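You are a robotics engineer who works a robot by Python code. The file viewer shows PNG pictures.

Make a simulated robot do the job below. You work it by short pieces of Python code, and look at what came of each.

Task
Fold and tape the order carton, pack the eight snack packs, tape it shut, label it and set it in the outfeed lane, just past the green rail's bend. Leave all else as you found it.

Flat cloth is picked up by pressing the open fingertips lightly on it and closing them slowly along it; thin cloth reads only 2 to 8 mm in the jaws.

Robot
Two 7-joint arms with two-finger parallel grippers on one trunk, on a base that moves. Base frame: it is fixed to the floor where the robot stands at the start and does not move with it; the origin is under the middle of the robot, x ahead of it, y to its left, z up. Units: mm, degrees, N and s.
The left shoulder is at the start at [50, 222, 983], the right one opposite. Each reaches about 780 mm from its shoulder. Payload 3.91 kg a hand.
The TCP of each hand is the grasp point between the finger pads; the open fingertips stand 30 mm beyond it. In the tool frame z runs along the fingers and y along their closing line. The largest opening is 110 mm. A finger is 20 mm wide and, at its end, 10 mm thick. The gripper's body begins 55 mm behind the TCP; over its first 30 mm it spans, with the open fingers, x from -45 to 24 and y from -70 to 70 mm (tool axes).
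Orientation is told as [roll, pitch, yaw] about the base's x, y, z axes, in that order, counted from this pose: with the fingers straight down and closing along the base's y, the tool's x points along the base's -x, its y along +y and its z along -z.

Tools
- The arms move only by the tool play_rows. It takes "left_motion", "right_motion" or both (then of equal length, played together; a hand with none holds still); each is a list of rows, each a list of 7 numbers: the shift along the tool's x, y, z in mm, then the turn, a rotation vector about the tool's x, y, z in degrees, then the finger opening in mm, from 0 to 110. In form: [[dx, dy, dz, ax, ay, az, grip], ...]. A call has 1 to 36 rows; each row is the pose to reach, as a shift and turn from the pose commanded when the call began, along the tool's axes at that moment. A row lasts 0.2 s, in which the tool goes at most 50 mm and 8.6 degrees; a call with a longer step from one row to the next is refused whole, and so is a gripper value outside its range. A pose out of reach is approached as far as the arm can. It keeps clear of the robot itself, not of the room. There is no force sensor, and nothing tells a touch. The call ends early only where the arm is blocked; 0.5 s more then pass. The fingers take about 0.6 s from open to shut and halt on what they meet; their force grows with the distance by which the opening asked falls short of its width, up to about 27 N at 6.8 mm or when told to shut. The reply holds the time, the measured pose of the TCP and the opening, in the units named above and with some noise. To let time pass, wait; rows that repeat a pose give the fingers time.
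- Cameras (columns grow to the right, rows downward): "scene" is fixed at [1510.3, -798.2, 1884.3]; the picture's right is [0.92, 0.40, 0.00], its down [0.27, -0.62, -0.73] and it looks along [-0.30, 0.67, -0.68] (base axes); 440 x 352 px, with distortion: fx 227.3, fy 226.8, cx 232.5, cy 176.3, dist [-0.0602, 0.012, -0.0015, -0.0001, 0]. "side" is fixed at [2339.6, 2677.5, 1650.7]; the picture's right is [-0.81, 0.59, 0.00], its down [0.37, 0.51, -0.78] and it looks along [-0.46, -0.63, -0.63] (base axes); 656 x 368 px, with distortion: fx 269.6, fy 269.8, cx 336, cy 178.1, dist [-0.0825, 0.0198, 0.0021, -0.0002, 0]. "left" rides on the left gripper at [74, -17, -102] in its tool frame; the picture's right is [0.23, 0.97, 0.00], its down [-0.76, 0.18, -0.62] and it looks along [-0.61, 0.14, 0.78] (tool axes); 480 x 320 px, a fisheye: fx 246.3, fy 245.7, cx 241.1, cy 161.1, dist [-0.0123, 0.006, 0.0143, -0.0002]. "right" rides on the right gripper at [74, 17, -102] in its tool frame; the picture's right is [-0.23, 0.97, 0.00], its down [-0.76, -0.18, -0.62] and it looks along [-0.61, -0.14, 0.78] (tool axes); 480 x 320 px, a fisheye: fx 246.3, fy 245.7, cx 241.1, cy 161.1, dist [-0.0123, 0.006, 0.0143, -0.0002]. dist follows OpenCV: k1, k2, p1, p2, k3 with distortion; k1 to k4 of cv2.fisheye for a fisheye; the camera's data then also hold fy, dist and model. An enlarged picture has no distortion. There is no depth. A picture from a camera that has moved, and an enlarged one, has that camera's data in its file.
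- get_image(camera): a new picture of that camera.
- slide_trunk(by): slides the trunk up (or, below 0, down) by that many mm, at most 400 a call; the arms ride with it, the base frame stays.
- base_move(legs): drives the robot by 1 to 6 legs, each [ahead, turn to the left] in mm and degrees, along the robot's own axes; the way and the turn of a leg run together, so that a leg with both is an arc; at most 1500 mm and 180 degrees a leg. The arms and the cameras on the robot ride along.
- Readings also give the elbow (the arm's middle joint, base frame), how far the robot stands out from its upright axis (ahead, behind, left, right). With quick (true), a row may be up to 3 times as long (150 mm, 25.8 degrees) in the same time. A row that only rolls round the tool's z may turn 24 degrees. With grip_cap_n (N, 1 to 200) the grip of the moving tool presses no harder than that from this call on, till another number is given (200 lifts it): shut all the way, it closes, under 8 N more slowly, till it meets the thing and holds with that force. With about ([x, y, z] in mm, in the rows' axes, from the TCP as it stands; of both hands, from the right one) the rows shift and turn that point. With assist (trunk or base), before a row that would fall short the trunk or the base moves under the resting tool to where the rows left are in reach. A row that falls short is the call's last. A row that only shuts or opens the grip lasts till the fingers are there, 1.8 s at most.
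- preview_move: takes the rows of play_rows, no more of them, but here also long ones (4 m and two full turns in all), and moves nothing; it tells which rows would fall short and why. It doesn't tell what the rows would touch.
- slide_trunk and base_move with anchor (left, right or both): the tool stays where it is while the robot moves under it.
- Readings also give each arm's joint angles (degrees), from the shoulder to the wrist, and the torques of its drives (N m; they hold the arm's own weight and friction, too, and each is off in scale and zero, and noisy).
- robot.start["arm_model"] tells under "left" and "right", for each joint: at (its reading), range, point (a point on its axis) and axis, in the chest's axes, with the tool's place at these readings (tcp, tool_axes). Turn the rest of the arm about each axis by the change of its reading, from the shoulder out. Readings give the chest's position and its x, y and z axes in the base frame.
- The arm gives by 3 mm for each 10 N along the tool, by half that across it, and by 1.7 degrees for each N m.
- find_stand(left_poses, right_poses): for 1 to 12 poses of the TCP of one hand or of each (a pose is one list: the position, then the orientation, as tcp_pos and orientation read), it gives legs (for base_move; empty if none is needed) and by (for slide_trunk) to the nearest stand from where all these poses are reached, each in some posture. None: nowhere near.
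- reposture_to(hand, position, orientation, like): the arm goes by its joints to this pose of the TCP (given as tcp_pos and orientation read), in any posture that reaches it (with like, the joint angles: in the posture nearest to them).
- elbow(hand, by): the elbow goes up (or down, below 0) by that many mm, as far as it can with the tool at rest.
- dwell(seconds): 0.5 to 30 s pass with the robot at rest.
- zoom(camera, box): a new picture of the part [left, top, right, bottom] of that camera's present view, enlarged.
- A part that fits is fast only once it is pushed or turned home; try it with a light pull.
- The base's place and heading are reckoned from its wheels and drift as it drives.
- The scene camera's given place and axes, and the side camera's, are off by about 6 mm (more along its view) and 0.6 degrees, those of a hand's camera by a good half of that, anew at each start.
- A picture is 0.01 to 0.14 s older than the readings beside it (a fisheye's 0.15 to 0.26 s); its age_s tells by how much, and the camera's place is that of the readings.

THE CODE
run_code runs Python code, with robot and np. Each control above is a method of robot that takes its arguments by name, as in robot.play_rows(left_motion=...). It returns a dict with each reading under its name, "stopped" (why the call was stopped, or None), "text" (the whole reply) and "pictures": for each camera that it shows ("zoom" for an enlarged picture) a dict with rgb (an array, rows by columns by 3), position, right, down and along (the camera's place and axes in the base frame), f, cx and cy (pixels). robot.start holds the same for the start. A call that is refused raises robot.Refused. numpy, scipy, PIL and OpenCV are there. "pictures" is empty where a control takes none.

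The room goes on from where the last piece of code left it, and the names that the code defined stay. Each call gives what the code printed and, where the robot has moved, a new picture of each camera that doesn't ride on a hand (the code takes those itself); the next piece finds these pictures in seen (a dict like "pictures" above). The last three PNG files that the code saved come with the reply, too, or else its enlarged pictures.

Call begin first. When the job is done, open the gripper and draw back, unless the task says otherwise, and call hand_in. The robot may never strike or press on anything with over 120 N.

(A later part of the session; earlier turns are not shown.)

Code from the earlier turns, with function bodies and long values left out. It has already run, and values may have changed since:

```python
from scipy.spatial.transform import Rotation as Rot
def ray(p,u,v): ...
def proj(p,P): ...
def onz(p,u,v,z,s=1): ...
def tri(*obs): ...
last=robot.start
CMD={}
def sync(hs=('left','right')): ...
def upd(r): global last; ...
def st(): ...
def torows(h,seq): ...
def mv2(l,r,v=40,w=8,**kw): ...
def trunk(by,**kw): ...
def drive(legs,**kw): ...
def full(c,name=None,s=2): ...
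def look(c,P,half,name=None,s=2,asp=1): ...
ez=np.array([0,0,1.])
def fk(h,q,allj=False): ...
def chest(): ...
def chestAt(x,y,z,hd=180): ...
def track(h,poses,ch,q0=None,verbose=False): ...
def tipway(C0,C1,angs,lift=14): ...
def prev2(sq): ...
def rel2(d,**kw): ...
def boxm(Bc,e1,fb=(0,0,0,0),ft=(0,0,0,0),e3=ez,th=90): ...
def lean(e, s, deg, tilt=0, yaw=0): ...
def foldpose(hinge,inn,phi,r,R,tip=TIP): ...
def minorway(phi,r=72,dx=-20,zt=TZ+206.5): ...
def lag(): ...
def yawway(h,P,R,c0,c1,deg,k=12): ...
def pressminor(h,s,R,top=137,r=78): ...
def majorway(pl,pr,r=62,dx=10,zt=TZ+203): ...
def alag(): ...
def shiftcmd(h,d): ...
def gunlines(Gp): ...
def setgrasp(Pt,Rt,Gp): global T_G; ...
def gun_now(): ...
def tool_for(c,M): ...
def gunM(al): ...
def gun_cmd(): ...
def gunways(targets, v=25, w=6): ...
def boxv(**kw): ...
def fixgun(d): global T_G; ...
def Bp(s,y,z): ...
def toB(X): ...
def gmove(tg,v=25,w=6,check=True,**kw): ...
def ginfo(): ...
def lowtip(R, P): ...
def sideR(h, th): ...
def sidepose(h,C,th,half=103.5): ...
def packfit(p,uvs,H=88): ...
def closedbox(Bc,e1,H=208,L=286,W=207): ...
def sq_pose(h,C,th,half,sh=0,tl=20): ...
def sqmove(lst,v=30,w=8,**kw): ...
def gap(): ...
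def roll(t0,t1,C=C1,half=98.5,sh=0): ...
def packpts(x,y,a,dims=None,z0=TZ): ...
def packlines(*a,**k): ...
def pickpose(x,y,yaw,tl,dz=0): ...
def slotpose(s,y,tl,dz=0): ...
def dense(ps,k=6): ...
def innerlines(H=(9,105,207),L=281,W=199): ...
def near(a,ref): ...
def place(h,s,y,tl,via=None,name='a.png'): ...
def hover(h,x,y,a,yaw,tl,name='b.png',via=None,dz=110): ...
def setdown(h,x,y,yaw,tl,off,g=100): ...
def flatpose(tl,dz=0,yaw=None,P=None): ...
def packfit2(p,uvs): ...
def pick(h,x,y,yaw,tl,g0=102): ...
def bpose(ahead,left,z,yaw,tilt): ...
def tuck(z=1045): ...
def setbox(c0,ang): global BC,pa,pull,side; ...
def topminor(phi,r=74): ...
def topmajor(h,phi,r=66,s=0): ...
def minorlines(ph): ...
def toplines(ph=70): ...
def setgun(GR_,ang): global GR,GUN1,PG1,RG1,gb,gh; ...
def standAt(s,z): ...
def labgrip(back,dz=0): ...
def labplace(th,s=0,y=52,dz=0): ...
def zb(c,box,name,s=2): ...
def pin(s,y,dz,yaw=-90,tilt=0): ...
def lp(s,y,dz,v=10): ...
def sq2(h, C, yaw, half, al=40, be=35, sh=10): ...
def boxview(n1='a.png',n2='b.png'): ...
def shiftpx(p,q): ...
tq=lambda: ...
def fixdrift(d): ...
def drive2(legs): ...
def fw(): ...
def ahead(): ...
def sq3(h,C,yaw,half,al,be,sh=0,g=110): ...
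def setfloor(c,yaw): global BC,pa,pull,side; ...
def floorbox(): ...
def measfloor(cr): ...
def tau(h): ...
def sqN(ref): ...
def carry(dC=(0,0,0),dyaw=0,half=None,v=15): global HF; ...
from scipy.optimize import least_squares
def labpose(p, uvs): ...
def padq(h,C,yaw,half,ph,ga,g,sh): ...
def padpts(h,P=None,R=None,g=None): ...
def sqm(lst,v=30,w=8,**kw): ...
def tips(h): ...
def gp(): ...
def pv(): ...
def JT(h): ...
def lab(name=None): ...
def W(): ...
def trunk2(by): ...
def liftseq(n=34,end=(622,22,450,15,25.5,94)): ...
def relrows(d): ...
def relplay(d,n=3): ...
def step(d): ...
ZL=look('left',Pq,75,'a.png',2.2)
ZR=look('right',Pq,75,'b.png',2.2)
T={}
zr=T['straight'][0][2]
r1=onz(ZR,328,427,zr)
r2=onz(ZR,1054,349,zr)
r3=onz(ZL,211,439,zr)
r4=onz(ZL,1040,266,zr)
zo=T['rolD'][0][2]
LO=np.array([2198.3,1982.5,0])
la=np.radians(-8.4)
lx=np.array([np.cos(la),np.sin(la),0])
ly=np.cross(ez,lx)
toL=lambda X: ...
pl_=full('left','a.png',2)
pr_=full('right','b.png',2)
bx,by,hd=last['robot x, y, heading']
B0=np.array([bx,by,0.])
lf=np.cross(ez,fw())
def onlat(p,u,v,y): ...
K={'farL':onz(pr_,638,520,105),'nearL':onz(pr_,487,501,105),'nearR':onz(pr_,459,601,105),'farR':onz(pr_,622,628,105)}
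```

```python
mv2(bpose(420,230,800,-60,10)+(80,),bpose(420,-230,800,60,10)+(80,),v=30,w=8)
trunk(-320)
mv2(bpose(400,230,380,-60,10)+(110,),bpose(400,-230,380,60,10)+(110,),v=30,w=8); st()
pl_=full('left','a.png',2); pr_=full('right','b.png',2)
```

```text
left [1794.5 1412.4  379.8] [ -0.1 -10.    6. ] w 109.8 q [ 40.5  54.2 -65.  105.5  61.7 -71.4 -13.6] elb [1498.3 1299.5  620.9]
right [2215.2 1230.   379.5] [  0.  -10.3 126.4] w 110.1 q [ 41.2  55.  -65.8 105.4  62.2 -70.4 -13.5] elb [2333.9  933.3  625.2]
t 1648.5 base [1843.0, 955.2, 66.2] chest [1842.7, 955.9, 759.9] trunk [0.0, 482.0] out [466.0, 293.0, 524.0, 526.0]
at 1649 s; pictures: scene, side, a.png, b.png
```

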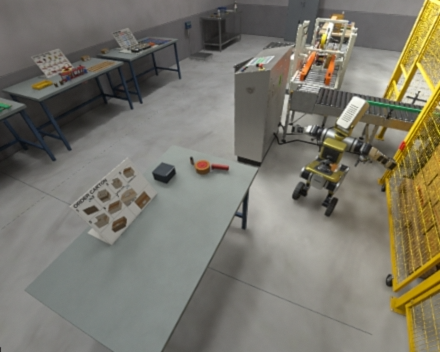

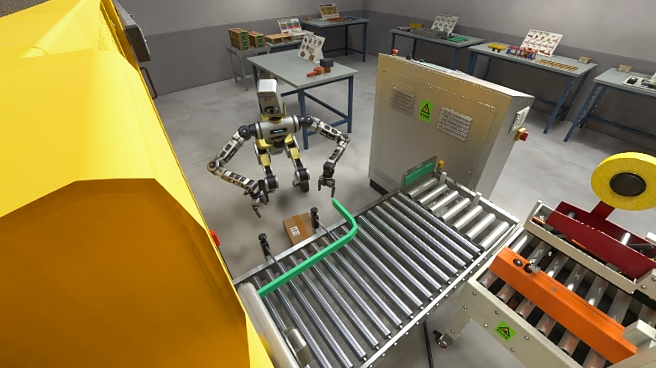

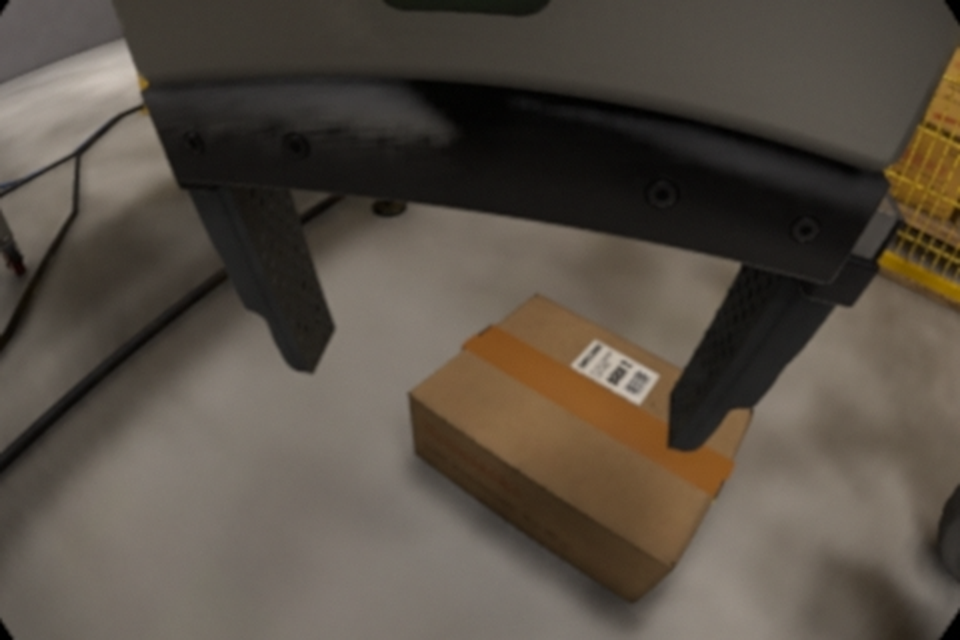

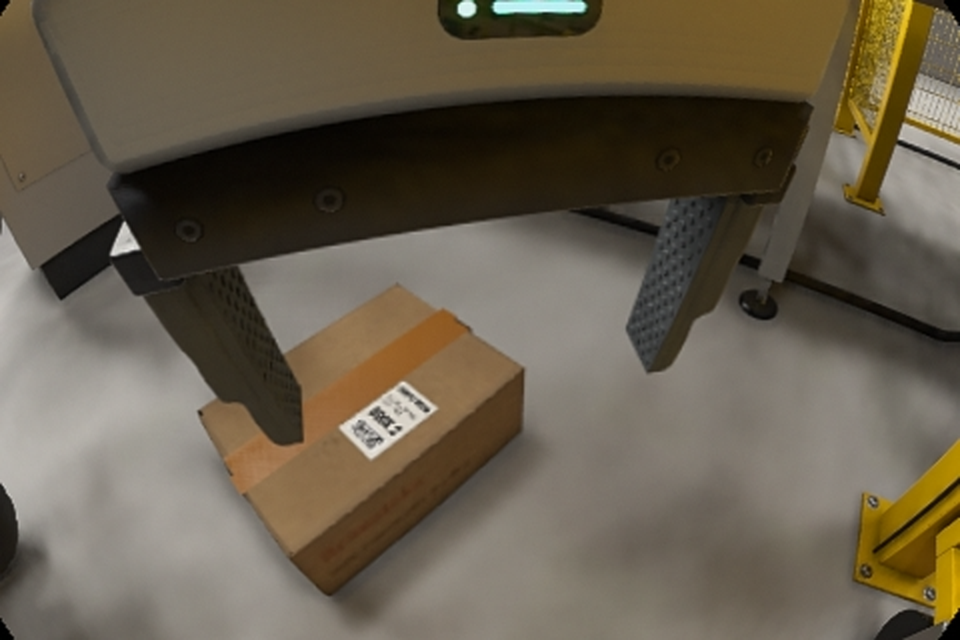

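```python
K=measfloor({'farL':((409,393),(397,283)),'farR':((537,293),(525,369)),'nearL':((674,566),(198,412)),'nearR':((752,409),(291,557))})
cc=sum(K.values())/4; e=(K['farL']+K['farR']-K['nearL']-K['nearR'])/2; yF=np.degrees(np.arctan2(e[1],e[0]))+180; setfloor(cc,yF); print(floorbox(),yF)
print('label',np.round(toB(tri((pl_,570,366),(pr_,401,381))[0]),1),np.round(toB(tri((pl_,659,375),(pr_,371,459))[0]),1))
for ph,ga,g,sh in((26,16,80,0),(24,15,80,0),(22,14,84,0),(24,17,76,0),(20,14,86,0)):
    P,R,_=padq('left',Bp(0,0,0),yF,103.5,ph,ga,g,sh); o,i=padpts('left',P,R,g); zc=108-i[2]
    C=Bp(0,0,zc); a={}; s=''
    for h in('left','right'):
        pts=[padq(h,C+[0,0,130],yF,130,ph,ga,g,sh),padq(h,C+[0,0,50],yF,116,ph,ga,g,sh),padq(h,C,yF,112,ph,ga,g,sh),padq(h,C,yF,94,ph,ga,g,sh),padq(h,C+[0,0,40]+fw()*20,yF,94,ph,ga,g,sh),padq(h,Bp(-150,0,420),yF,94,ph,ga,g,sh)]
        r=track(h,dense([CMD[h][:2]]+[p[:2] for p in pts],4),chest()); a[h+'_motion']=torows(h,pts); s+=f' {r[0]} {np.round(r[1][15])}'
    print('==',ph,ga,g,sh,'zc',round(zc,1),'inner',np.round(toB(i),1),s)
    print('    ',robot.preview_move(**a)['text'][:400].replace('\n',' | '))
```

```text
{'farL': array([-146.7, -100.1,  106.7]), 'farR': array([-138.7,  104.4,  105.7]), 'nearL': array([ 131. , -103.2,  106.6]), 'nearR': array([137.9,  98.7, 106.2])}
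[443.    9.1   3.4 -17.2] 249.6036335093076
label [-43.6  24.8 108.6] [ 34.5  74.9 109. ]
== 26 16 80 0 zc 77.0 inner [ 19.3 -31.6  31. ]  [ 0.  23.9] [ 27.   5. -57.  27.  79. -24. -11.] [3.7 5.8] [ 33.  -4. -47.   8.  87. -28. -36.]
     right hand would fall short: row 3, 4 (row 3: the arm would meet the robot's body; short by 25.0 mm and 0.0 degrees; another posture of the arm reaches the last pose; with assist the robot looks for a place from which the rows are in reach)
== 24 15 80 0 zc 79.2 inner [ 18.1 -30.4  28.8]  [ 0.  25.4] [ 28.   5. -60.  28.  73. -25.  -1.] [2.1 5.8] [ 34.  -4. -51.   8.  84. -28. -30.]
     right hand would fall short: row 3, 4 (row 3: the arm would meet the robot's body; short by 25.0 mm and 0.0 degrees; another posture of the arm reaches the last pose; with assist the robot looks for a place from which the rows are in reach)
== 22 14 84 0 zc 79.9 inner [ 17.3 -25.6  28.1]  [ 0.  25.5] [ 29.   5. -62.  28.  67. -25.   6.] [1.7 5.8] [ 34.  -5. -54.   8.  81. -27. -23.]
     left hand would fall short: row 4 (row 4: the arm would meet the robot's body; short by 9.0 mm and 0.0 degrees; another posture of the arm reaches the last pose; with assist the robot looks for a place from which the rows are in reach) | right hand would fall short: row 3, 4 (row 3: the arm would meet the robot's body; short by 17.0 mm and 0.0 degrees; another posture of the arm reaches the last pos
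== 24 17 76 0 zc 81.4 inner [ 18.6 -34.1  26.6]  [ 0.  29.2] [ 27.   7. -62.  32.  70. -22.   2.] [ 0.  14.8] [ 31.   0. -56.  18.  82. -26. -22.]
     right hand would fall short: row 3, 4 (row 3: the arm would meet the robot's body; short by 8.0 mm and 0.0 degrees; another posture of the arm reaches the last pose; with assist the robot looks for a place from which the rows are in reach)
== 20 14 86 0 zc 81.9 inner [ 16.8 -22.7  26.1]  [ 0.  27.1] [ 29.   5. -64.  30.  61. -26.  15.] [ 0.  10.4] [ 33.  -3. -60.  15.  74. -27. -10.]
     left hand would fall short: row 4 (row 4: the arm would meet the robot's body; short by 7.0 mm and 0.0 degrees; another posture of the arm reaches the last pose; with assist the robot looks for a place from which the rows are in reach) | right hand would fall short: row 3, 4 (row 3: the arm would meet the robot's body; short by 25.0 mm and 0.0 degrees; another posture of the arm reaches the last pos
at 1649 s; pictures: scene, side
```

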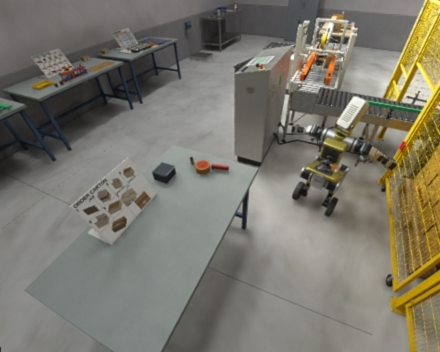

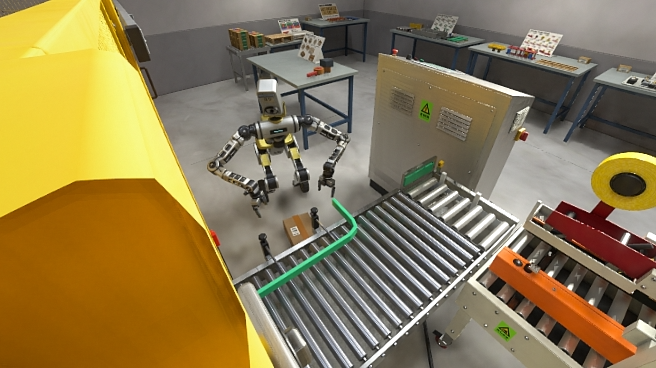

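```python
drive([[0,1.8]]); drive([[4,0]]); print(floorbox())
pl_=full('left','a.png',2); pr_=full('right','b.png',2)
def opts(L):
  for ph,ga,g,sh in L:
    P,R,_=padq('left',Bp(0,0,0),yF,103.5,ph,ga,g,sh); o,i=padpts('left',P,R,g); zc=108-i[2]
    C=Bp(0,0,zc); a={}; s=''
    for h in('left','right'):
        pts=[padq(h,C+[0,0,130],yF,130,ph,ga,g,sh),padq(h,C+[0,0,50],yF,116,ph,ga,g,sh),padq(h,C,yF,112,ph,ga,g,sh),padq(h,C,yF,103,ph,ga,g,sh),padq(h,C,yF,95,ph,ga,g,sh),padq(h,C+[0,0,40]+fw()*20,yF,94,ph,ga,g,sh),padq(h,Bp(-150,0,420),yF,94,ph,ga,g,sh)]
        r=track(h,dense([CMD[h][:2]]+[p[:2] for p in pts],4),chest()); a[h+'_motion']=torows(h,pts); s+=f' {r[0]} {np.round(r[1][19])}'
    print('==',ph,ga,g,sh,'zc',round(zc,1),'inner',np.round(toB(i),1),s)
    print('    ',robot.preview_move(**a)['text'][:400].replace('\n',' | ').replace('with assist the robot looks for a place from which the rows are in reach',''))
opts(((26,17,70,2),(26,18,66,2),(24,17,70,2),(28,18,60,2),(26,15,60,2),(24,15,66,2)))
```

```text
[1840.2, 958.6, 68.2]
[1846.0, 961.9, 68.2]
[435.7  -6.1   1.4 -16.7]
== 26 17 70 2 zc 81.6 inner [ 20.5 -40.6  26.4]  [ 0.  29.3] [ 26.   7. -61.  32.  76. -23.  -6.] [ 0.  26.5] [ 27.   7. -56.  29.  80. -26. -16.]
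     every row is in reach
== 26 18 66 2 zc 83.6 inner [ 20.5 -44.2  24.4]  [ 0.  30.5] [ 26.   8. -61.  33.  75. -22.  -4.] [ 0.  28.6] [ 26.   8. -57.  31.  79. -25. -16.]
     every row is in reach
== 24 17 70 2 zc 83.7 inner [ 19.9 -39.6  24.3]  [ 0.  30.1] [ 27.   7. -64.  34.  68. -23.   5.] [ 0.  29.7] [ 27.   8. -61.  32.  74. -25.  -6.]
     every row is in reach
== 28 18 60 2 zc 84.3 inner [ 20.2 -50.5  23.7]  [ 0.  29.5] [ 25.   7. -57.  32.  80. -24. -15.] [ 0.  26.1] [ 26.   7. -51.  28.  83. -28. -25.]
     every row is in reach
== 26 15 60 2 zc 85.2 inner [ 18.5 -49.6  22.8]  [ 0.  28.5] [ 27.   7. -59.  31.  76. -26.  -6.] [ 0.  25.2] [ 28.   6. -55.  27.  80. -29. -16.]
     every row is in reach
== 24 15 66 2 zc 84.7 inner [ 18.6 -43.2  23.3]  [ 0.  29.4] [ 28.   7. -63.  32.  70. -25.   3.] [ 0.  27.4] [ 28.   7. -60.  30.  75. -28.  -8.]
     every row is in reach
at 1650 s; pictures: scene, side, a.png, b.png
```

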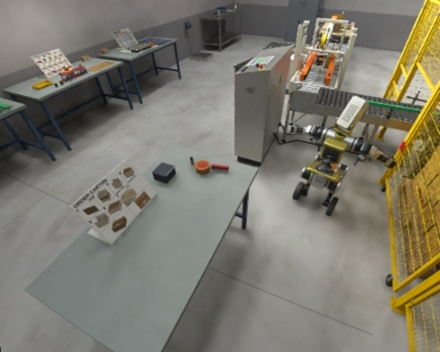

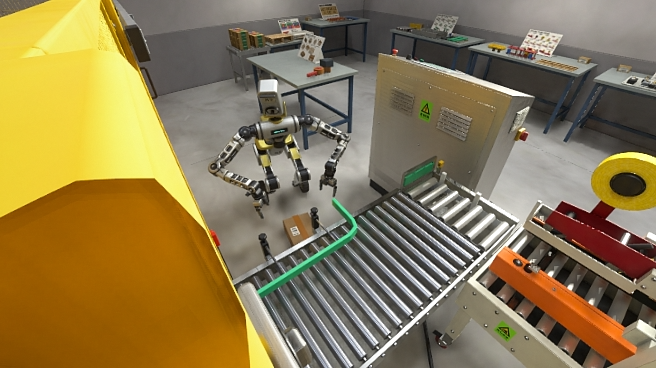

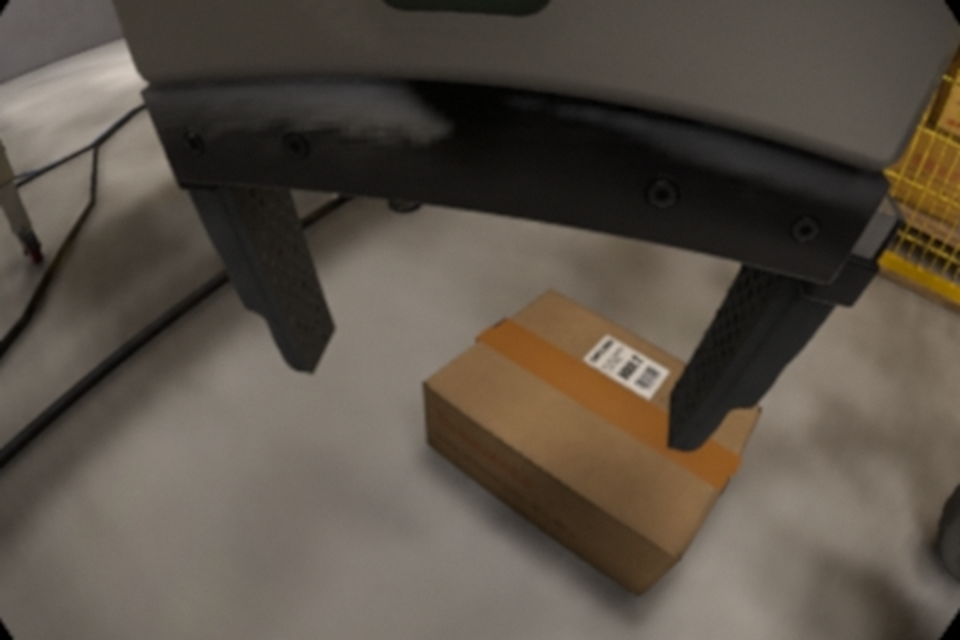

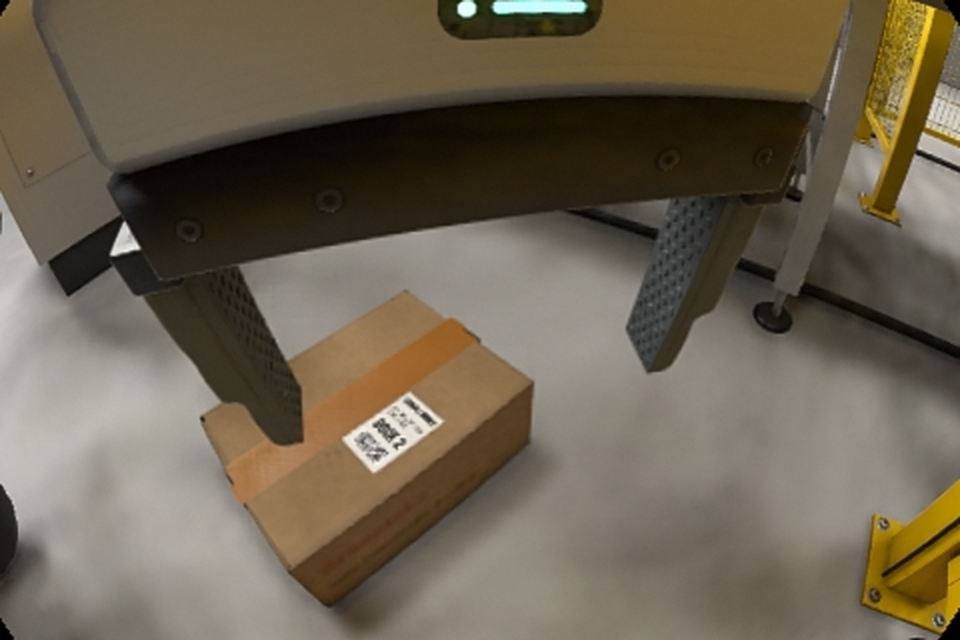

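```python
K=measfloor({'farL':((423,383),(405,290)),'farR':((552,289),(535,382)),'nearL':((679,559),(201,417)),'nearR':((761,408),(290,571))})
cc=sum(K.values())/4; e=(K['farL']+K['farR']-K['nearL']-K['nearR'])/2; yF=np.degrees(np.arctan2(e[1],e[0]))+180; setfloor(cc,yF); print(floorbox(),yF)
PH,GA,GG,SH=26,16,70,2
C0=Bp(0,0,82)
sqm([(C0+[0,0,130],yF,130)],v=25,w=7); st()
sqm([(C0+[0,0,50],yF,116),(C0+[0,0,5],yF,111)],v=15); st(); lag(); print(gp(),tips('left'),tips('right'))
pl_=full('left','a.png',2); pr_=full('right','b.png',2)
```

```text
{'farL': array([-142.9, -102.5,  106. ]), 'farR': array([-137.1,  103.2,  107.1]), 'nearL': array([ 133.9, -102.8,  106. ]), 'nearR': array([139.6, 100.2, 106.6])}
[437.3  -5.6   1.1 -13.6] 249.25377307790507
note: left off by [ 2.3 -3.5  0. ]
left [1906.6 1389.2  252.7] [-26.2 -15.8  69.4] w 69.9 q [ 22.6  29.7 -56.4  80.5  50.1 -44.5  31.8] elb [1576.3 1243.   518.1]
right [2113.9 1313.4  253.1] [ 26.  -16.2  69.4] w 69.8 q [ 24.5  31.6 -57.6  78.9  55.7 -43.6  26. ] elb [2246.4  981.1  523.5]
t 1652.2 base [1845.9, 961.6, 68.2] chest [1845.3, 961.3, 759.0] trunk [-1.0, 481.0] out [459.0, 293.0, 430.0, 438.0]
note: left off by [ 1.9 -3.   1.8]
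left [1924.  1382.9  129.5] [-26.2 -15.8  69.3] w 69.9 q [ 26.7   9.5 -61.8  34.8  76.1 -25.3  -3.8] elb [1679.5 1236.5  499.6]
right [2096.9 1319.3  128.2] [ 26.1 -16.1  69.4] w 69.8 q [ 26.1   9.4 -54.6  32.6  77.  -29.  -13.8] elb [2153.5 1042.   498. ]
t 1655.0 base [1845.9, 961.6, 68.2] chest [1845.3, 961.3, 758.6] trunk [-1.0, 481.0] out [458.0, 293.0, 325.0, 325.0]
(np.float64(110.2), array([2014.6, 1362. ,   88.2])) [array([   4.3, -107.9,   88.8]), array([ 22.3, -45.2, 115.7])] [array([  2.3, 112.5,  87.6]), array([ 20.5,  49.9, 114.3])]
at 1655 s; pictures: scene, side, a.png, b.png
```

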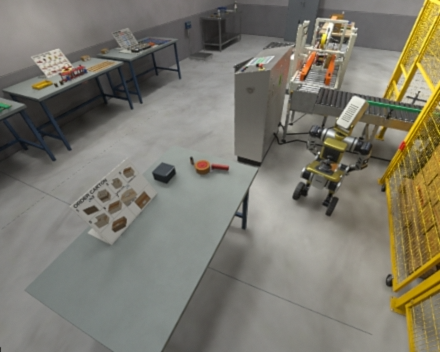

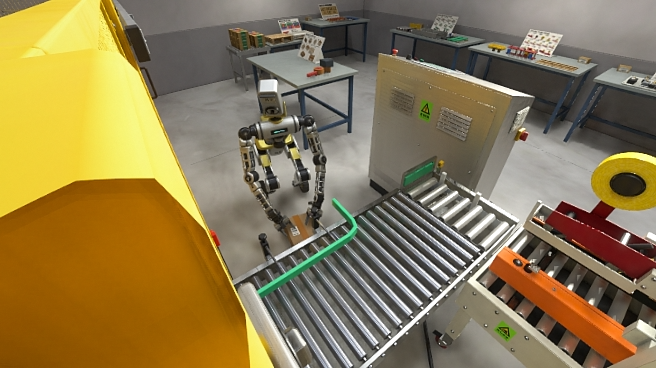

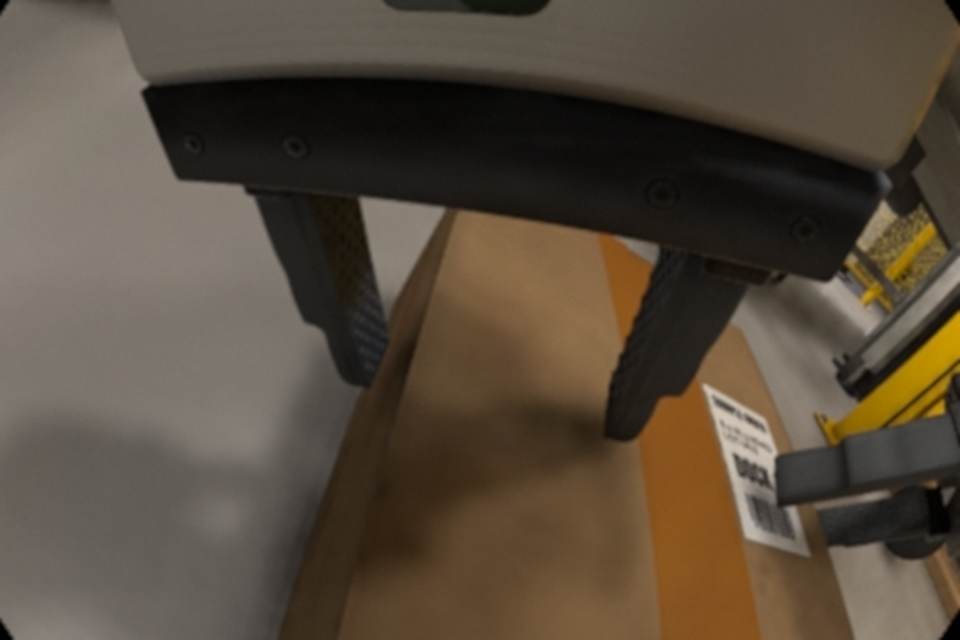

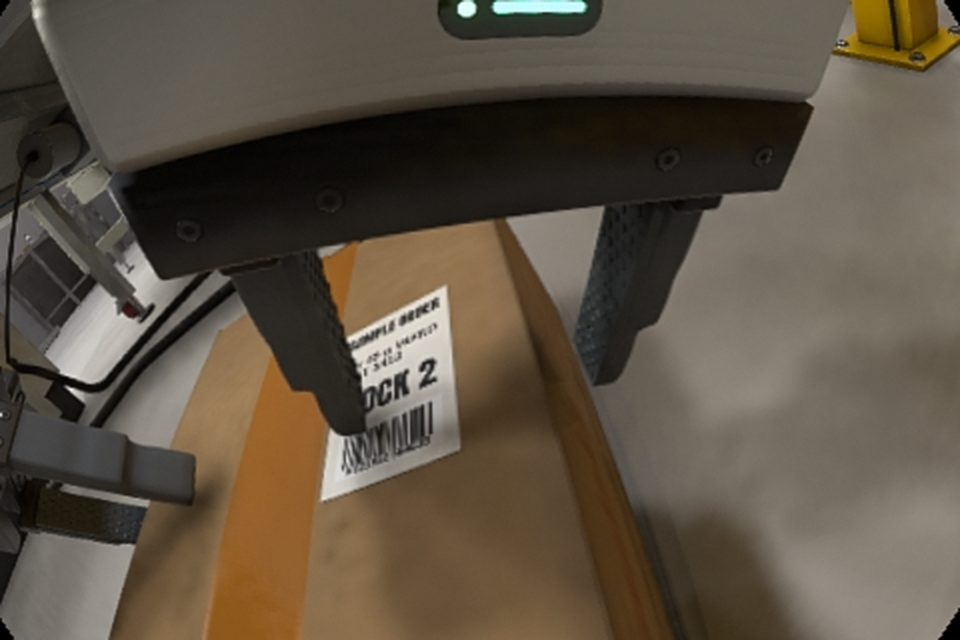

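```python
sync(); bx,by,hd=last['robot x, y, heading']; B0=np.array([bx,by,0.]); lf=np.cross(ez,fw())
TGT=LO+lx*130+ly*165; d=TGT-B0; print('target',np.round([d@fw(),d@lf]), 81.6-hd)
fb=floorbox(); A0=(fb[0],fb[1],82.,fb[2],16.); A1=(600,-10,415,13.4,19.)
def way(u):
    w=np.clip((u-0.3)/0.7,0,1)
    A=A0[0]+(A1[0]-A0[0])*u; L=A0[1]+(A1[1]-A0[1])*u; z=A0[2]+(A1[2]-A0[2])*u
    return B0+fw()*A+lf*L+[0,0,z], hd+180+A0[3]+(A1[3]-A0[3])*w, A0[4]+(A1[4]-A0[4])*w
for u in (0.1,0.3,0.55,0.8,1,0.6,0.3,0.1,0.015):
    C,yw,GA=way(u); sqm([(C,yw,112)],v=20,w=4); print(u,gp()[0],np.round(last['left_joint angles']),np.round(last['right_joint angles']),last['stands out'],last['chest position'][2])
print(tips('left'),tips('right'))
```

```text
target [1269.  -36.] 13.399999999999991
note: left off by [-0.8  1.4 -3.8]
0.1 112.3 [ 29.  13. -64.  42.  70. -28.   6.] [ 28.  14. -60.  42.  73. -31.  -1.] [475.0, 293.0, 345.0, 349.0] 758.8
0.3 113.2 [ 34.  20. -66.  58.  63. -36.  22.] [ 32.  21. -61.  57.  65. -40.  14.] [507.0, 293.0, 382.0, 386.0] 759.8
0.55 112.3 [ 38.  25. -63.  73.  54. -47.  39.] [ 40.  24. -58.  63.  67. -51.  14.] [556.0, 293.0, 406.0, 399.0] 759.8
0.8 111.7 [ 45.  26. -60.  80.  53. -57.  48.] [ 50.  22. -56.  60.  72. -62.   9.] [605.0, 293.0, 413.0, 392.0] 759.8
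1 112.3 [ 52.  25. -58.  82.  52. -65.  54.] [ 60.  19. -55.  52.  77. -69.   2.] [645.0, 293.0, 408.0, 377.0] 758.8
0.6 111.9 [ 39.  26. -62.  74.  54. -49.  40.] [ 43.  24. -59.  64.  69. -53.  14.] [565.0, 293.0, 409.0, 401.0] 759.2
0.3 111.8 [ 33.  20. -65.  58.  62. -37.  22.] [ 32.  20. -60.  57.  65. -40.  13.] [507.0, 293.0, 382.0, 383.0] 760.2
0.1 112.1 [ 29.  14. -64.  43.  70. -28.   7.] [ 28.  13. -58.  41.  72. -32.  -3.] [476.0, 293.0, 347.0, 345.0] 760.2
0.015 111.7 [ 29.  10. -68.  33.  83. -23.  -6.] [ 29.   9. -64.  30.  88. -26. -16.] [462.0, 293.0, 322.0, 321.0] 757.8
[array([   0.5, -112.6,   85.8]), array([ 18.8, -49.7, 112.2])] [array([ -1.8, 110.7,  86.8]), array([ 16. ,  48. , 113.6])]
at 1668 s; pictures: scene, side
```

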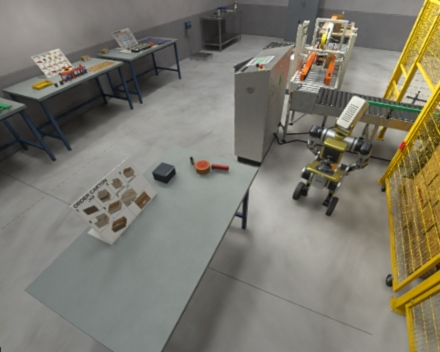

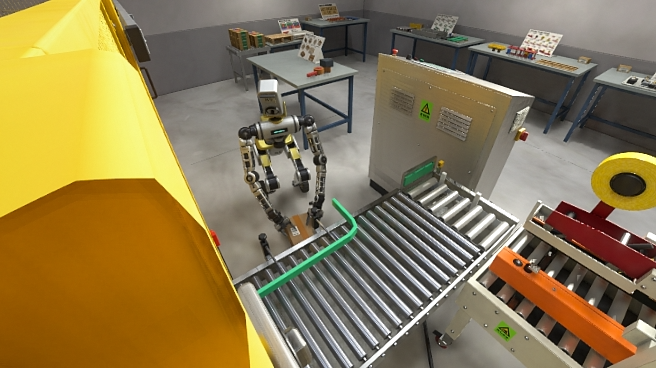

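```python
GA=16; sync()
C0=Bp(1,0,82.0)
sqm([(C0,yF,108)],v=4); print(108,gp(),tips('left'),tips('right'))
for hf in (103,99,95.5):
    sqm([(C0,yF,hf)],v=3); print(hf,gp(),W())
HF=hf; HB={'C':C0.copy(),'yaw':yF}; print(tips('left'),tips('right'))
h0=lab('a.png')
carry(fw()*4+[0,0,10],v=3); carry(fw()*6+[0,0,14],half=94.5,v=3); print(W(),tips('left'),tips('right')); st()
upd(robot.dwell(seconds=2))
h1=lab('b.png')
```

```text
108 (np.float64(109.3), array([2011.6, 1364.7,   83.9])) [array([   2.3, -110.7,   84. ]), array([ 20.3, -47.8, 110.7])] [array([  1.3, 107.9,  83.8]), array([ 19.3,  45.3, 110.8])]
103 (np.float64(105.1), array([2012.8, 1364.4,   82.8])) (69.8, 69.8, [array([-4.3,  2.3]), array([-1.1,  1.7])])
note: left off by [-3.8  5.1  1.8]
note: right off by [ 4.7 -2.3 -0.2]
99 (np.float64(104.3), array([2013. , 1364.4,   82.8])) (69.9, 70.2, [array([-5.7,  2.2]), array([-4. ,  3.2])])
note: left off by [-7.   6.4  1.7]
note: right off by [ 7.4 -3.2 -0.2]
95.5 (np.float64(104.2), array([2012.9, 1364.4,   82.7])) (69.9, 70.6, [array([-6.5,  3.2]), array([-5.8,  4.8])])
[array([  -0.3, -104.3,   83.7]), array([ 17.7, -41.5, 110.4])] [array([  3.5, 104.1,  81.7]), array([ 21.3,  40.4, 108.6])]
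note: left off by [-7.   4.6 -2.8]
note: right off by [ 5.2 -1.9 -2.8]
(np.float64(103.2), array([2013., 1368.,   89.])) 95.5 [array([-0.1, -5.7,  3.2]), array([0.3, 5. , 5.8])]
note: left off by [-6.4  4.6 -3.6]
note: right off by [ 5.4 -2.7 -2.1]
(np.float64(102.6), array([2015.7, 1373.1,  103. ])) 94.5 [array([ 4.9, -9.2, -3.7]), array([3. , 7.5, 0.9])]
(71.8, 71.5, [array([-7.5,  3.8]), array([-5.5,  5.1])]) [array([  -8.7, -103.2,  102.1]), array([  8.8, -38.3, 129.3])] [array([ -6.3, 102. , 103.9]), array([ 11.6,  37.2, 130.3])]
left [1934.4 1393.   143.1] [-25.6 -15.7  69.8] w 71.8 q [  41.4   12.2 -104.4   38.9  107.3  -13.6    6.4] elb [1683.1 1281.9  534.6]
right [2088.7 1331.8  144.6] [ 25.1 -15.8  69.3] w 71.5 q [ 37.4  13.9 -90.9  38.9  96.8 -19.4   2.3] elb [2186.  1069.1  529.3]
t 1675.3 base [1845.9, 961.6, 68.2] chest [1843.7, 960.8, 758.5] trunk [-1.0, 481.0] out [466.0, 293.0, 334.0, 333.0]
at 1677 s; pictures: scene, side, a.png, b.png
```

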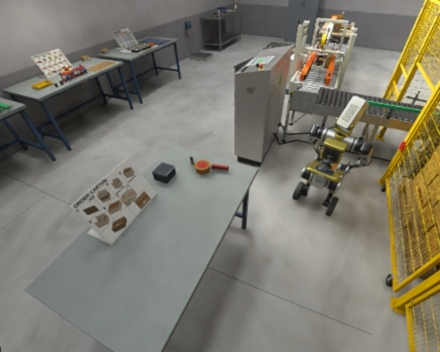

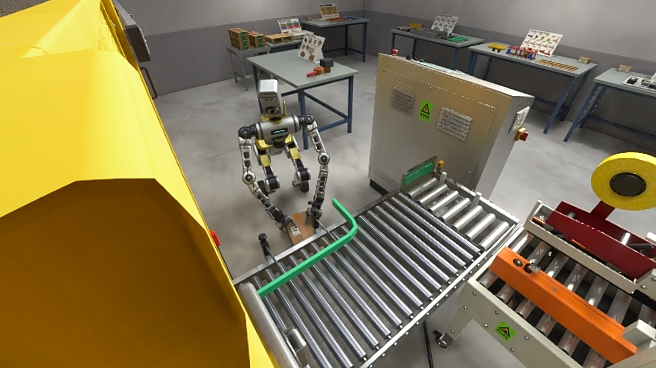

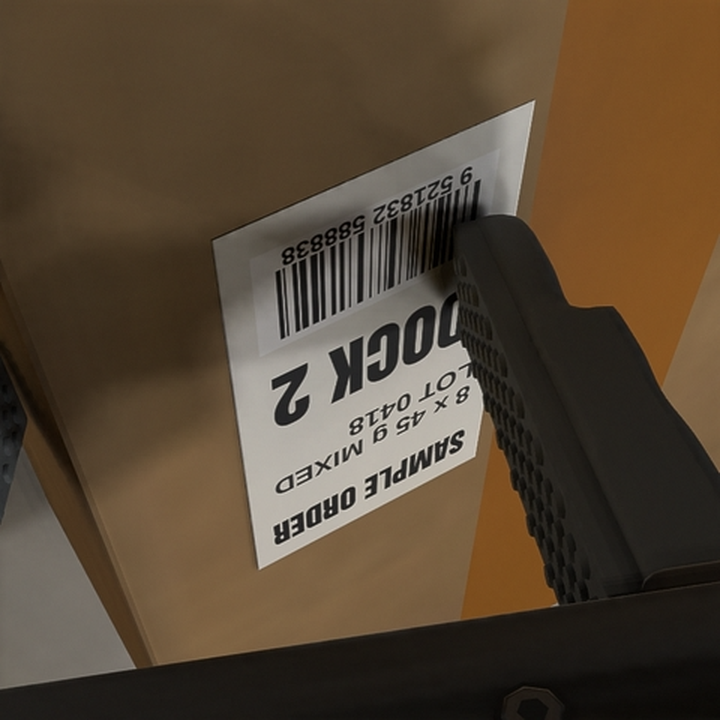

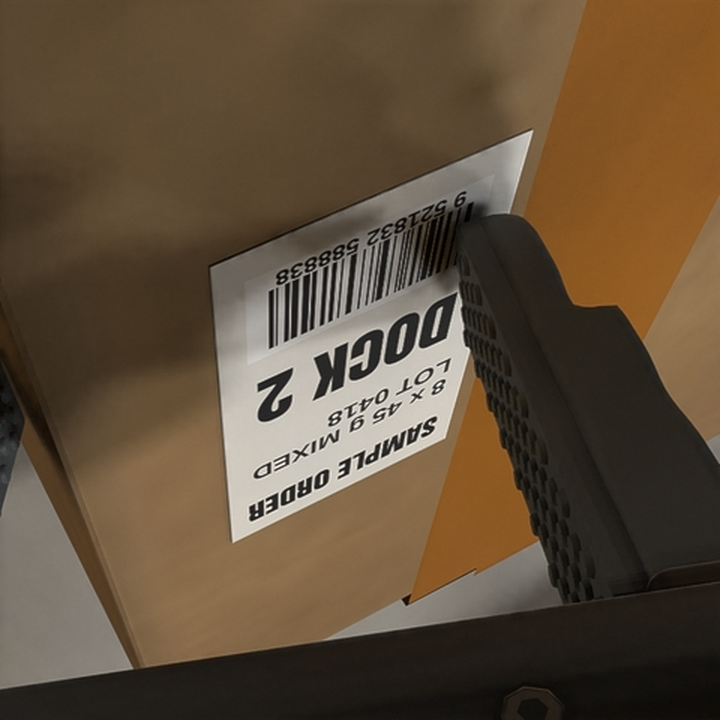

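```python
print(labpose(h0,[(535,100),(475,457),(259,570),(212,240)]),labpose(h1,[(532,129),(444,438),(232,543),(209,267)]))
def sim(h,q0,poses,ch,wt=None):
    c,Rc=ch; q=np.array(q0,float); out=[]; Wt=np.ones(7) if wt is None else np.array(wt,float)
    for P,R in poses:
        P=Rc.T@(np.array(P)-c); R=Rc.T@R
        for k in range(6):
            p,r,ax,ps=fk(h,q,True); e=np.r_[(P-p)/300,Rot.from_matrix(R@r.T).as_rotvec()]
            J=np.vstack([np.cross(ax,p-ps).T/300,ax.T])*Wt; q=q+np.degrees(Wt*(J.T@np.linalg.solve(J@J.T+1e-5*np.eye(6),e)))
        out.append(q.copy())
    return np.array(out)
def fkW(h,q,ch):
    c,Rc=ch; p,r,_,_=fk(h,np.array(q,float),True); return c+Rc@p,Rc@r
ch=chestAt(0,0,760,0)
tests=[('left',[49.2,12.3,-119.6,42.2,130.3,-4.4,-2.2],[83,12,-149,72,149,2,11]),('left',[35,15,-99,40,117,-5,-11],[54,17,-136,59,134,10,4]),('right',[37.4,14.3,-92.7,42.8,81.7,-14,19.8],[55.6,26,-89.3,67.2,75.2,-33.9,31.2]),
       ('left',[43.6,12.4,-109.7,39.8,116.8,-9.9,-2],[83.8,12.8,-148.5,72.4,146.9,2.4,12.6]),('left',[29,13,-64,42,70,-28,6],[52,25,-58,82,52,-65,54])]
for h,qa,qb in tests:
    o=sim(h,qa,dense([fkW(h,qa,ch),fkW(h,qb,ch)],40),ch); print(h,np.round(o[-1]),qb)
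```

```text
(array([ -6.8,  48.8, 106.6]), array([ 0.2,  1.1, -0.9]), np.float64(1.2)) (array([-18.3,  49.3, 123.2]), array([-0. , -6.6, -0.5]), np.float64(1.2))
left [  83.   12. -149.   72.  146.    2.   14.] [83, 12, -149, 72, 149, 2, 11]
left [  54.   17. -135.   59.  136.   10.    1.] [54, 17, -136, 59, 134, 10, 4]
right [ 57.  26. -91.  67.  76. -33.  32.] [55.6, 26, -89.3, 67.2, 75.2, -33.9, 31.2]
left [  84.   12. -150.   72.  132.    3.   29.] [83.8, 12.8, -148.5, 72.4, 146.9, 2.4, 12.6]
left [ 51.  24. -56.  82.  51. -66.  53.] [52, 25, -58, 82, 52, -65, 54]
at 1677 s; pictures: none, as the robot has not moved
```

```python
a0=ahead(); print(a0)
def way2(u,g1,g2,end=(600,-28,435,13.4)):
    w=np.clip((u-0.3)/0.7,0,1)
    A=a0[0]+(end[0]-a0[0])*u; L=a0[1]+(end[1]-a0[1])*u; z=a0[2]+(end[2]-a0[2])*u
    ga=16+(g1-16)*min(1,u/0.2)+(g2-g1)*np.clip((u-0.55)/0.45,0,1)
    return B0+fw()*A+lf*L+[0,0,z], hd+180+a0[3]+(end[3]-a0[3])*w, ga
for g1,g2 in((16,19),(12,18),(8,18),(4,16)):
    for h in('left','right'):
        ps=[]
        for u in np.linspace(0,1,81):
            C,yw,ga=way2(u,g1,g2); ps.append(padq(h,C,yw,94.5,PH,ga,GG,SH)[:2])
        o=sim(h,last[h+'_joint angles'],ps,chest())
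        print(g1,g2,h,'min q3',round(o[:,2].min()),'max q6',round(o[:,5].max()),'min q4',round(o[:,3].min()),np.round(o[20]),np.round(o[-1]))
```

```text
[446.6  -5.6 106.    1.1]
16 19 left min q3 -133 max q6 -9 min q4 40 [  63.   15. -128.   60.   95.  -10.   44.] [  98.   18. -128.   80.   92.  -27.   74.]
16 19 right min q3 -99 max q6 -19 min q4 39 [ 50.  24. -99.  59.  85. -24.  27.] [ 75.  26. -86.  57. 103. -56.   5.]
12 18 left min q3 -125 max q6 -12 min q4 40 [  59.   17. -117.   56.  102.  -19.   30.] [  96.   19. -123.   79.   92.  -30.   72.]
12 18 right min q3 -96 max q6 -20 min q4 39 [ 50.  22. -96.  56.  91. -29.  21.] [ 75.  25. -86.  56. 103. -58.   5.]
8 18 left min q3 -121 max q6 -12 min q4 40 [  57.   16. -111.   52.  107.  -26.   23.] [  94.   20. -121.   79.   90.  -32.   72.]
8 18 right min q3 -94 max q6 -20 min q4 39 [ 50.  20. -94.  51.  96. -35.  16.] [ 75.  25. -85.  56. 103. -58.   5.]
4 16 left min q3 -118 max q6 -12 min q4 40 [  56.   14. -107.   46.  111.  -33.   18.] [  92.   21. -118.   77.   93.  -35.   67.]
4 16 right min q3 -92 max q6 -20 min q4 39 [ 50.  17. -92.  45. 100. -40.  12.] [ 75.  23. -85.  52. 104. -61.   4.]
at 1677 s; pictures: none, as the robot has not moved
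```

```python
def liftto(us):
    global GA,HF
    for u in us:
        C,yw,GA=way2(u,8,14); HB['C']=C; HB['yaw']=yw
        import io,contextlib
        with contextlib.redirect_stdout(io.StringIO()) as f: sqm([(C,yw,HF)],v=6,w=1.2)
        wd=(last['left_width']+last['right_width'])/2; print(u,round(HF,1),gp()[0],W()[:2],np.round(last['left_joint angles']),np.round(last['right_joint angles'][2:6]))
        if wd<71.9:
            HF-=min(1.5,(72.2-wd)*3)
            with contextlib.redirect_stdout(io.StringIO()) as f: sqm([(C,yw,HF)],v=3)
            print('  ',HF,W()[:2])
        elif wd>73.0: HF+=min(1.0,(wd-72.6)*3)
        if last['left_joint angles'][2]<-133 or wd<70.9: print('halt'); break
liftto((0.06,0.13,0.2,0.3))
h2=lab('a.png')
look('side',(1850,1500,150),45,'c.png',1.5,asp=1.5); look('scene',(1850,1500,150),30,'b.png',2,asp=1.25);
```

```text
0.06 94.5 103.1 (71.7, 71.4) [  46.   14. -109.   43.  107.  -16.   14.] [-94.  44.  94. -23.]
   93.0 (71.9, 71.5)
0.13 93.0 103.1 (71.9, 72.1) [  50.   14. -109.   46.  107.  -21.   17.] [-94.  47.  93. -28.]
0.2 93.0 103.5 (71.9, 72.1) [  55.   15. -111.   48.  110.  -25.   19.] [-93.  48.  94. -34.]
0.3 93.0 103.0 (71.9, 72.1) [  59.   17. -112.   53.  108.  -27.   23.] [-95.  54.  94. -36.]
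at 1684 s; pictures: scene, side, a.png, c.png, b.png
```

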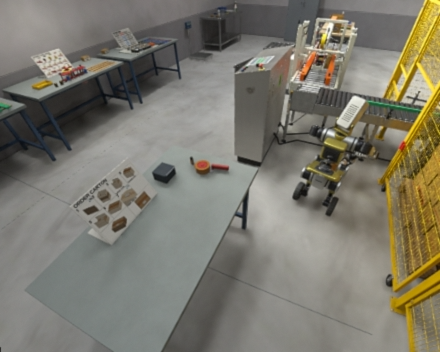

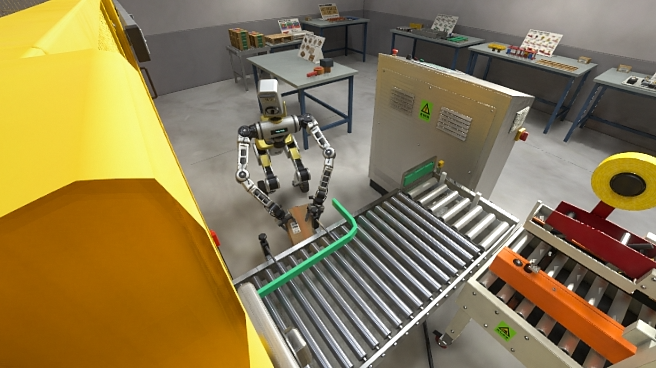

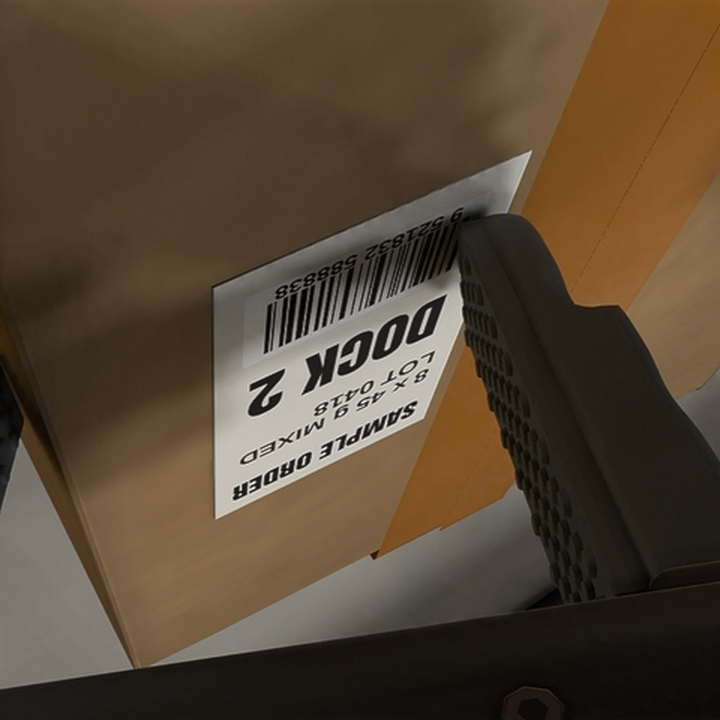

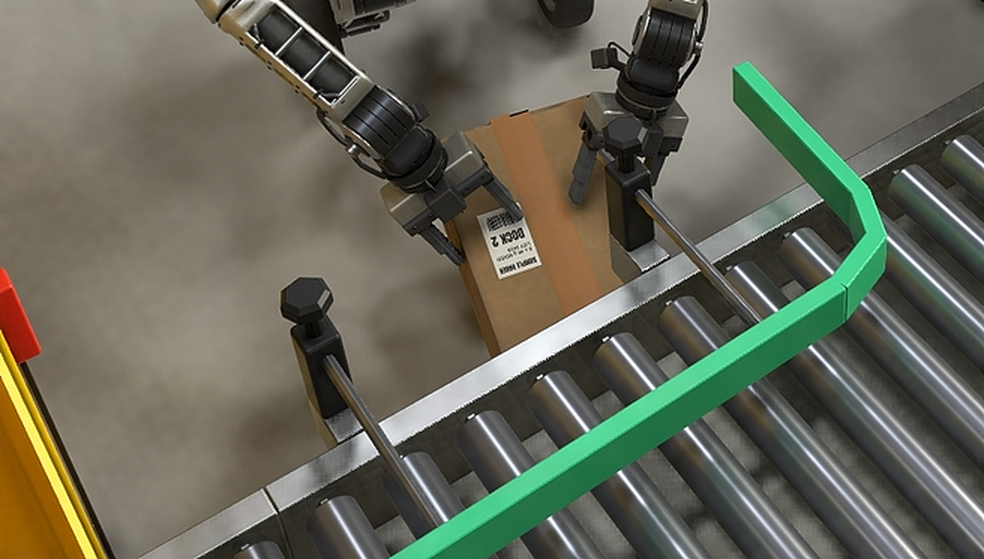

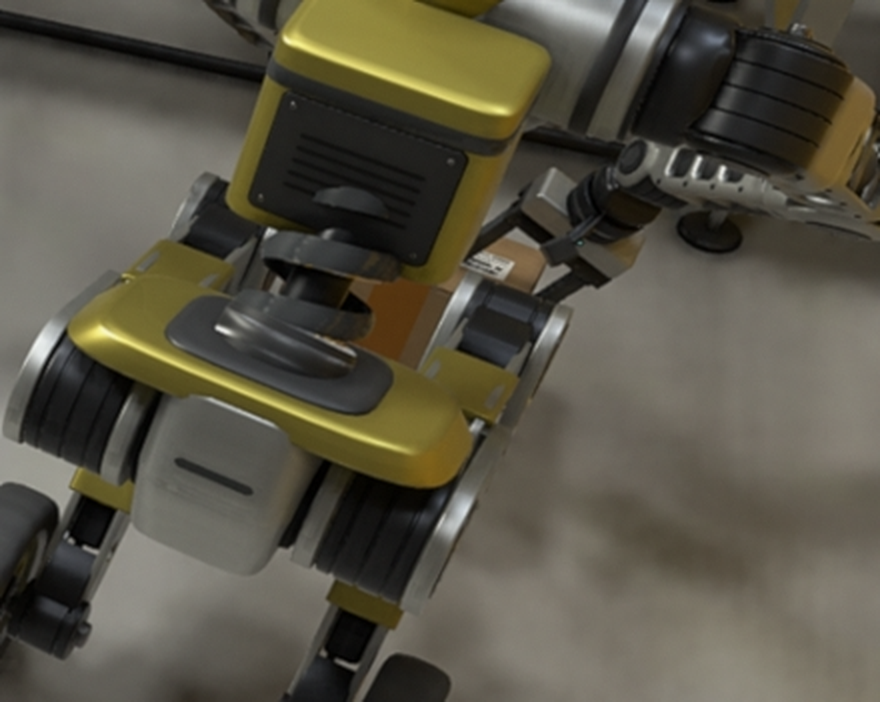

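```python
def boxrel(p,uvs):
    M=np.array([[39,-25,0],[-39,-25,0],[-39,25,0],[39,25,0]],float)
    a=np.radians(HB['yaw']); pl=np.array([np.cos(a),np.sin(a),0]); Rb=np.array([pl,np.cross(ez,pl),ez]).T; c0=gp()[1]
    def res(x):
        X=(Rot.from_rotvec(x[3:]).as_matrix()@M.T).T+x[:3]
        return (proj(p,c0+(Rb@X.T).T)-np.array(uvs)).ravel()
    r=least_squares(res,[0,52,26,0,0,0]); Rw=Rb@Rot.from_rotvec(r.x[3:]).as_matrix(); Lw=c0+Rb@r.x[:3]
    Ob=Lw-Rw@[-6,49.5,107]   # box bottom centre
    inb=lambda X: np.round(Rw.T@(X-Ob),1)
    print('rot',np.round(np.degrees(r.x[3:]),1),'fit',round(np.abs(r.fun).max(),1),'pads',[[inb(x) for x in padpts(h)] for h in('left','right')])
    cs=np.array([Ob+Rw@[s,y,0] for s in(-143,143) for y in(-103,103)]); print('low corner z',cs[:,2].min().round(1),'grip z',c0[2])
    return Ob,Rw
boxrel(h2,[(531,151),(425,418),(216,519),(213,287)])
upd(robot.dwell(seconds=5)); h3=lab('a.png'); print(shiftpx(h2,h3))
```

```text
rot [ -0.2 -20.5  -0.8] fit 0.5 pads [[array([   5.7, -103. ,   87.1]), array([ 27.9, -37.7, 109.8])], [array([  6.8, 103.1,  89. ]), array([ 30.5,  37.6, 110.3])]]
low corner z 66.5 grip z 201.5
((-0.13074601510618322, 0.20633058506024327), 0.95189714949808)
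at 1689 s; pictures: scene, side, a.png
```

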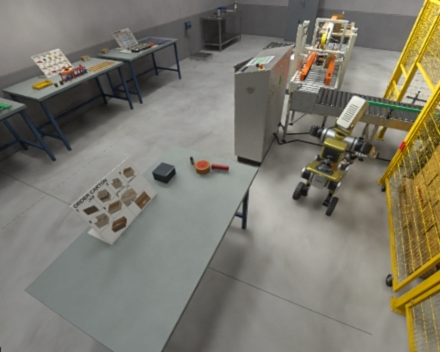

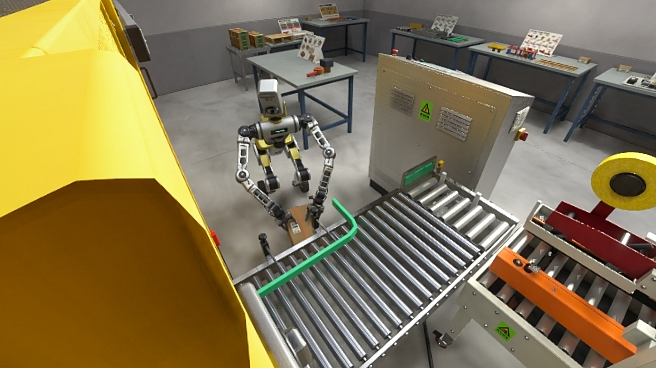

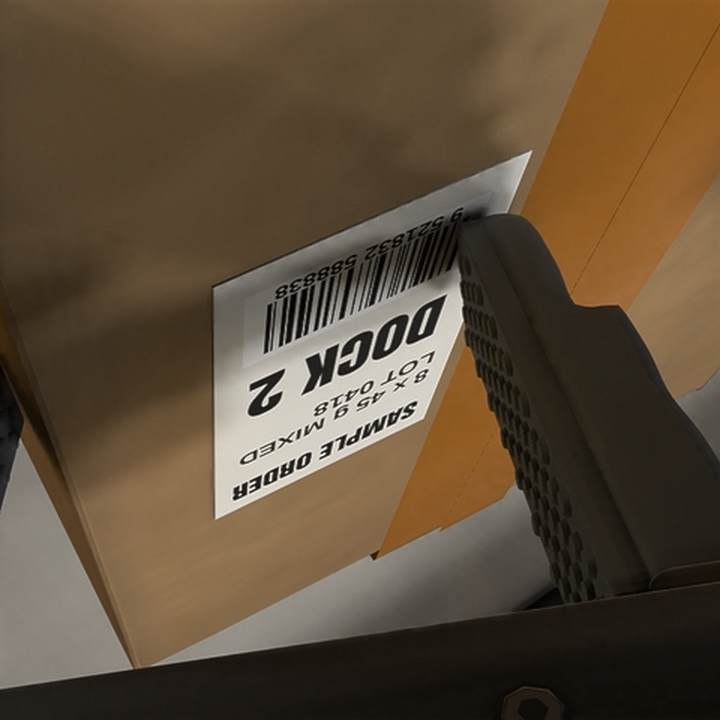

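```python
_w2=way2
def way2(u,g1,g2,end=(608,-28,445,13.4)): return _w2(u,g1,g2,end)
liftto((0.4,0.5,0.6,0.7,0.8,0.9,1.0)); st()
h4=lab('a.png')
look('side',(1880,1650,400),60,'c.png',1.5,asp=1.5);
```

```text
0.4 93.0 103.3 (72.0, 71.9) [  66.   18. -115.   59.  107.  -28.   31.] [-93.  56.  95. -41.]
0.5 93.0 102.8 (72.0, 72.0) [  71.   19. -116.   62.  106.  -30.   37.] [-93.  56.  97. -45.]
0.6 93.0 102.8 (72.1, 71.9) [  76.   20. -118.   66.  105.  -30.   44.] [-91.  56.  99. -50.]
0.7 93.0 103.6 (72.1, 72.0) [  82.   20. -121.   69.  105.  -30.   49.] [-90.  55. 101. -53.]
0.8 93.0 103.8 (72.0, 72.3) [  86.   20. -120.   71.  104.  -32.   53.] [-88.  54. 101. -57.]
0.9 93.0 103.5 (72.4, 72.1) [  90.   20. -120.   72.  103.  -34.   57.] [-86.  51. 102. -61.]
1.0 93.0 103.2 (72.1, 72.4) [  92.   19. -119.   72.  101.  -36.   60.] [-84.  45. 103. -64.]
left [2013.3 1519.3  481.2] [-24.9 -13.7  82. ] w 72.1 q [  92.    19.4 -118.6   71.8  101.1  -36.2   60.4] elb [1688.8 1384.9  772. ]
right [2176.5 1489.8  482. ] [ 24.8 -13.7  81.1] w 72.4 q [ 75.4  19.6 -84.   45.2 103.1 -64.2   2.5] elb [2250.7 1149.7  699.3]
t 1702.0 base [1845.9, 961.6, 68.2] chest [1844.3, 960.5, 769.7] trunk [-1.0, 481.0] out [655.0, 293.0, 379.0, 366.0]
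at 1702 s; pictures: scene, side, a.png, c.png
```

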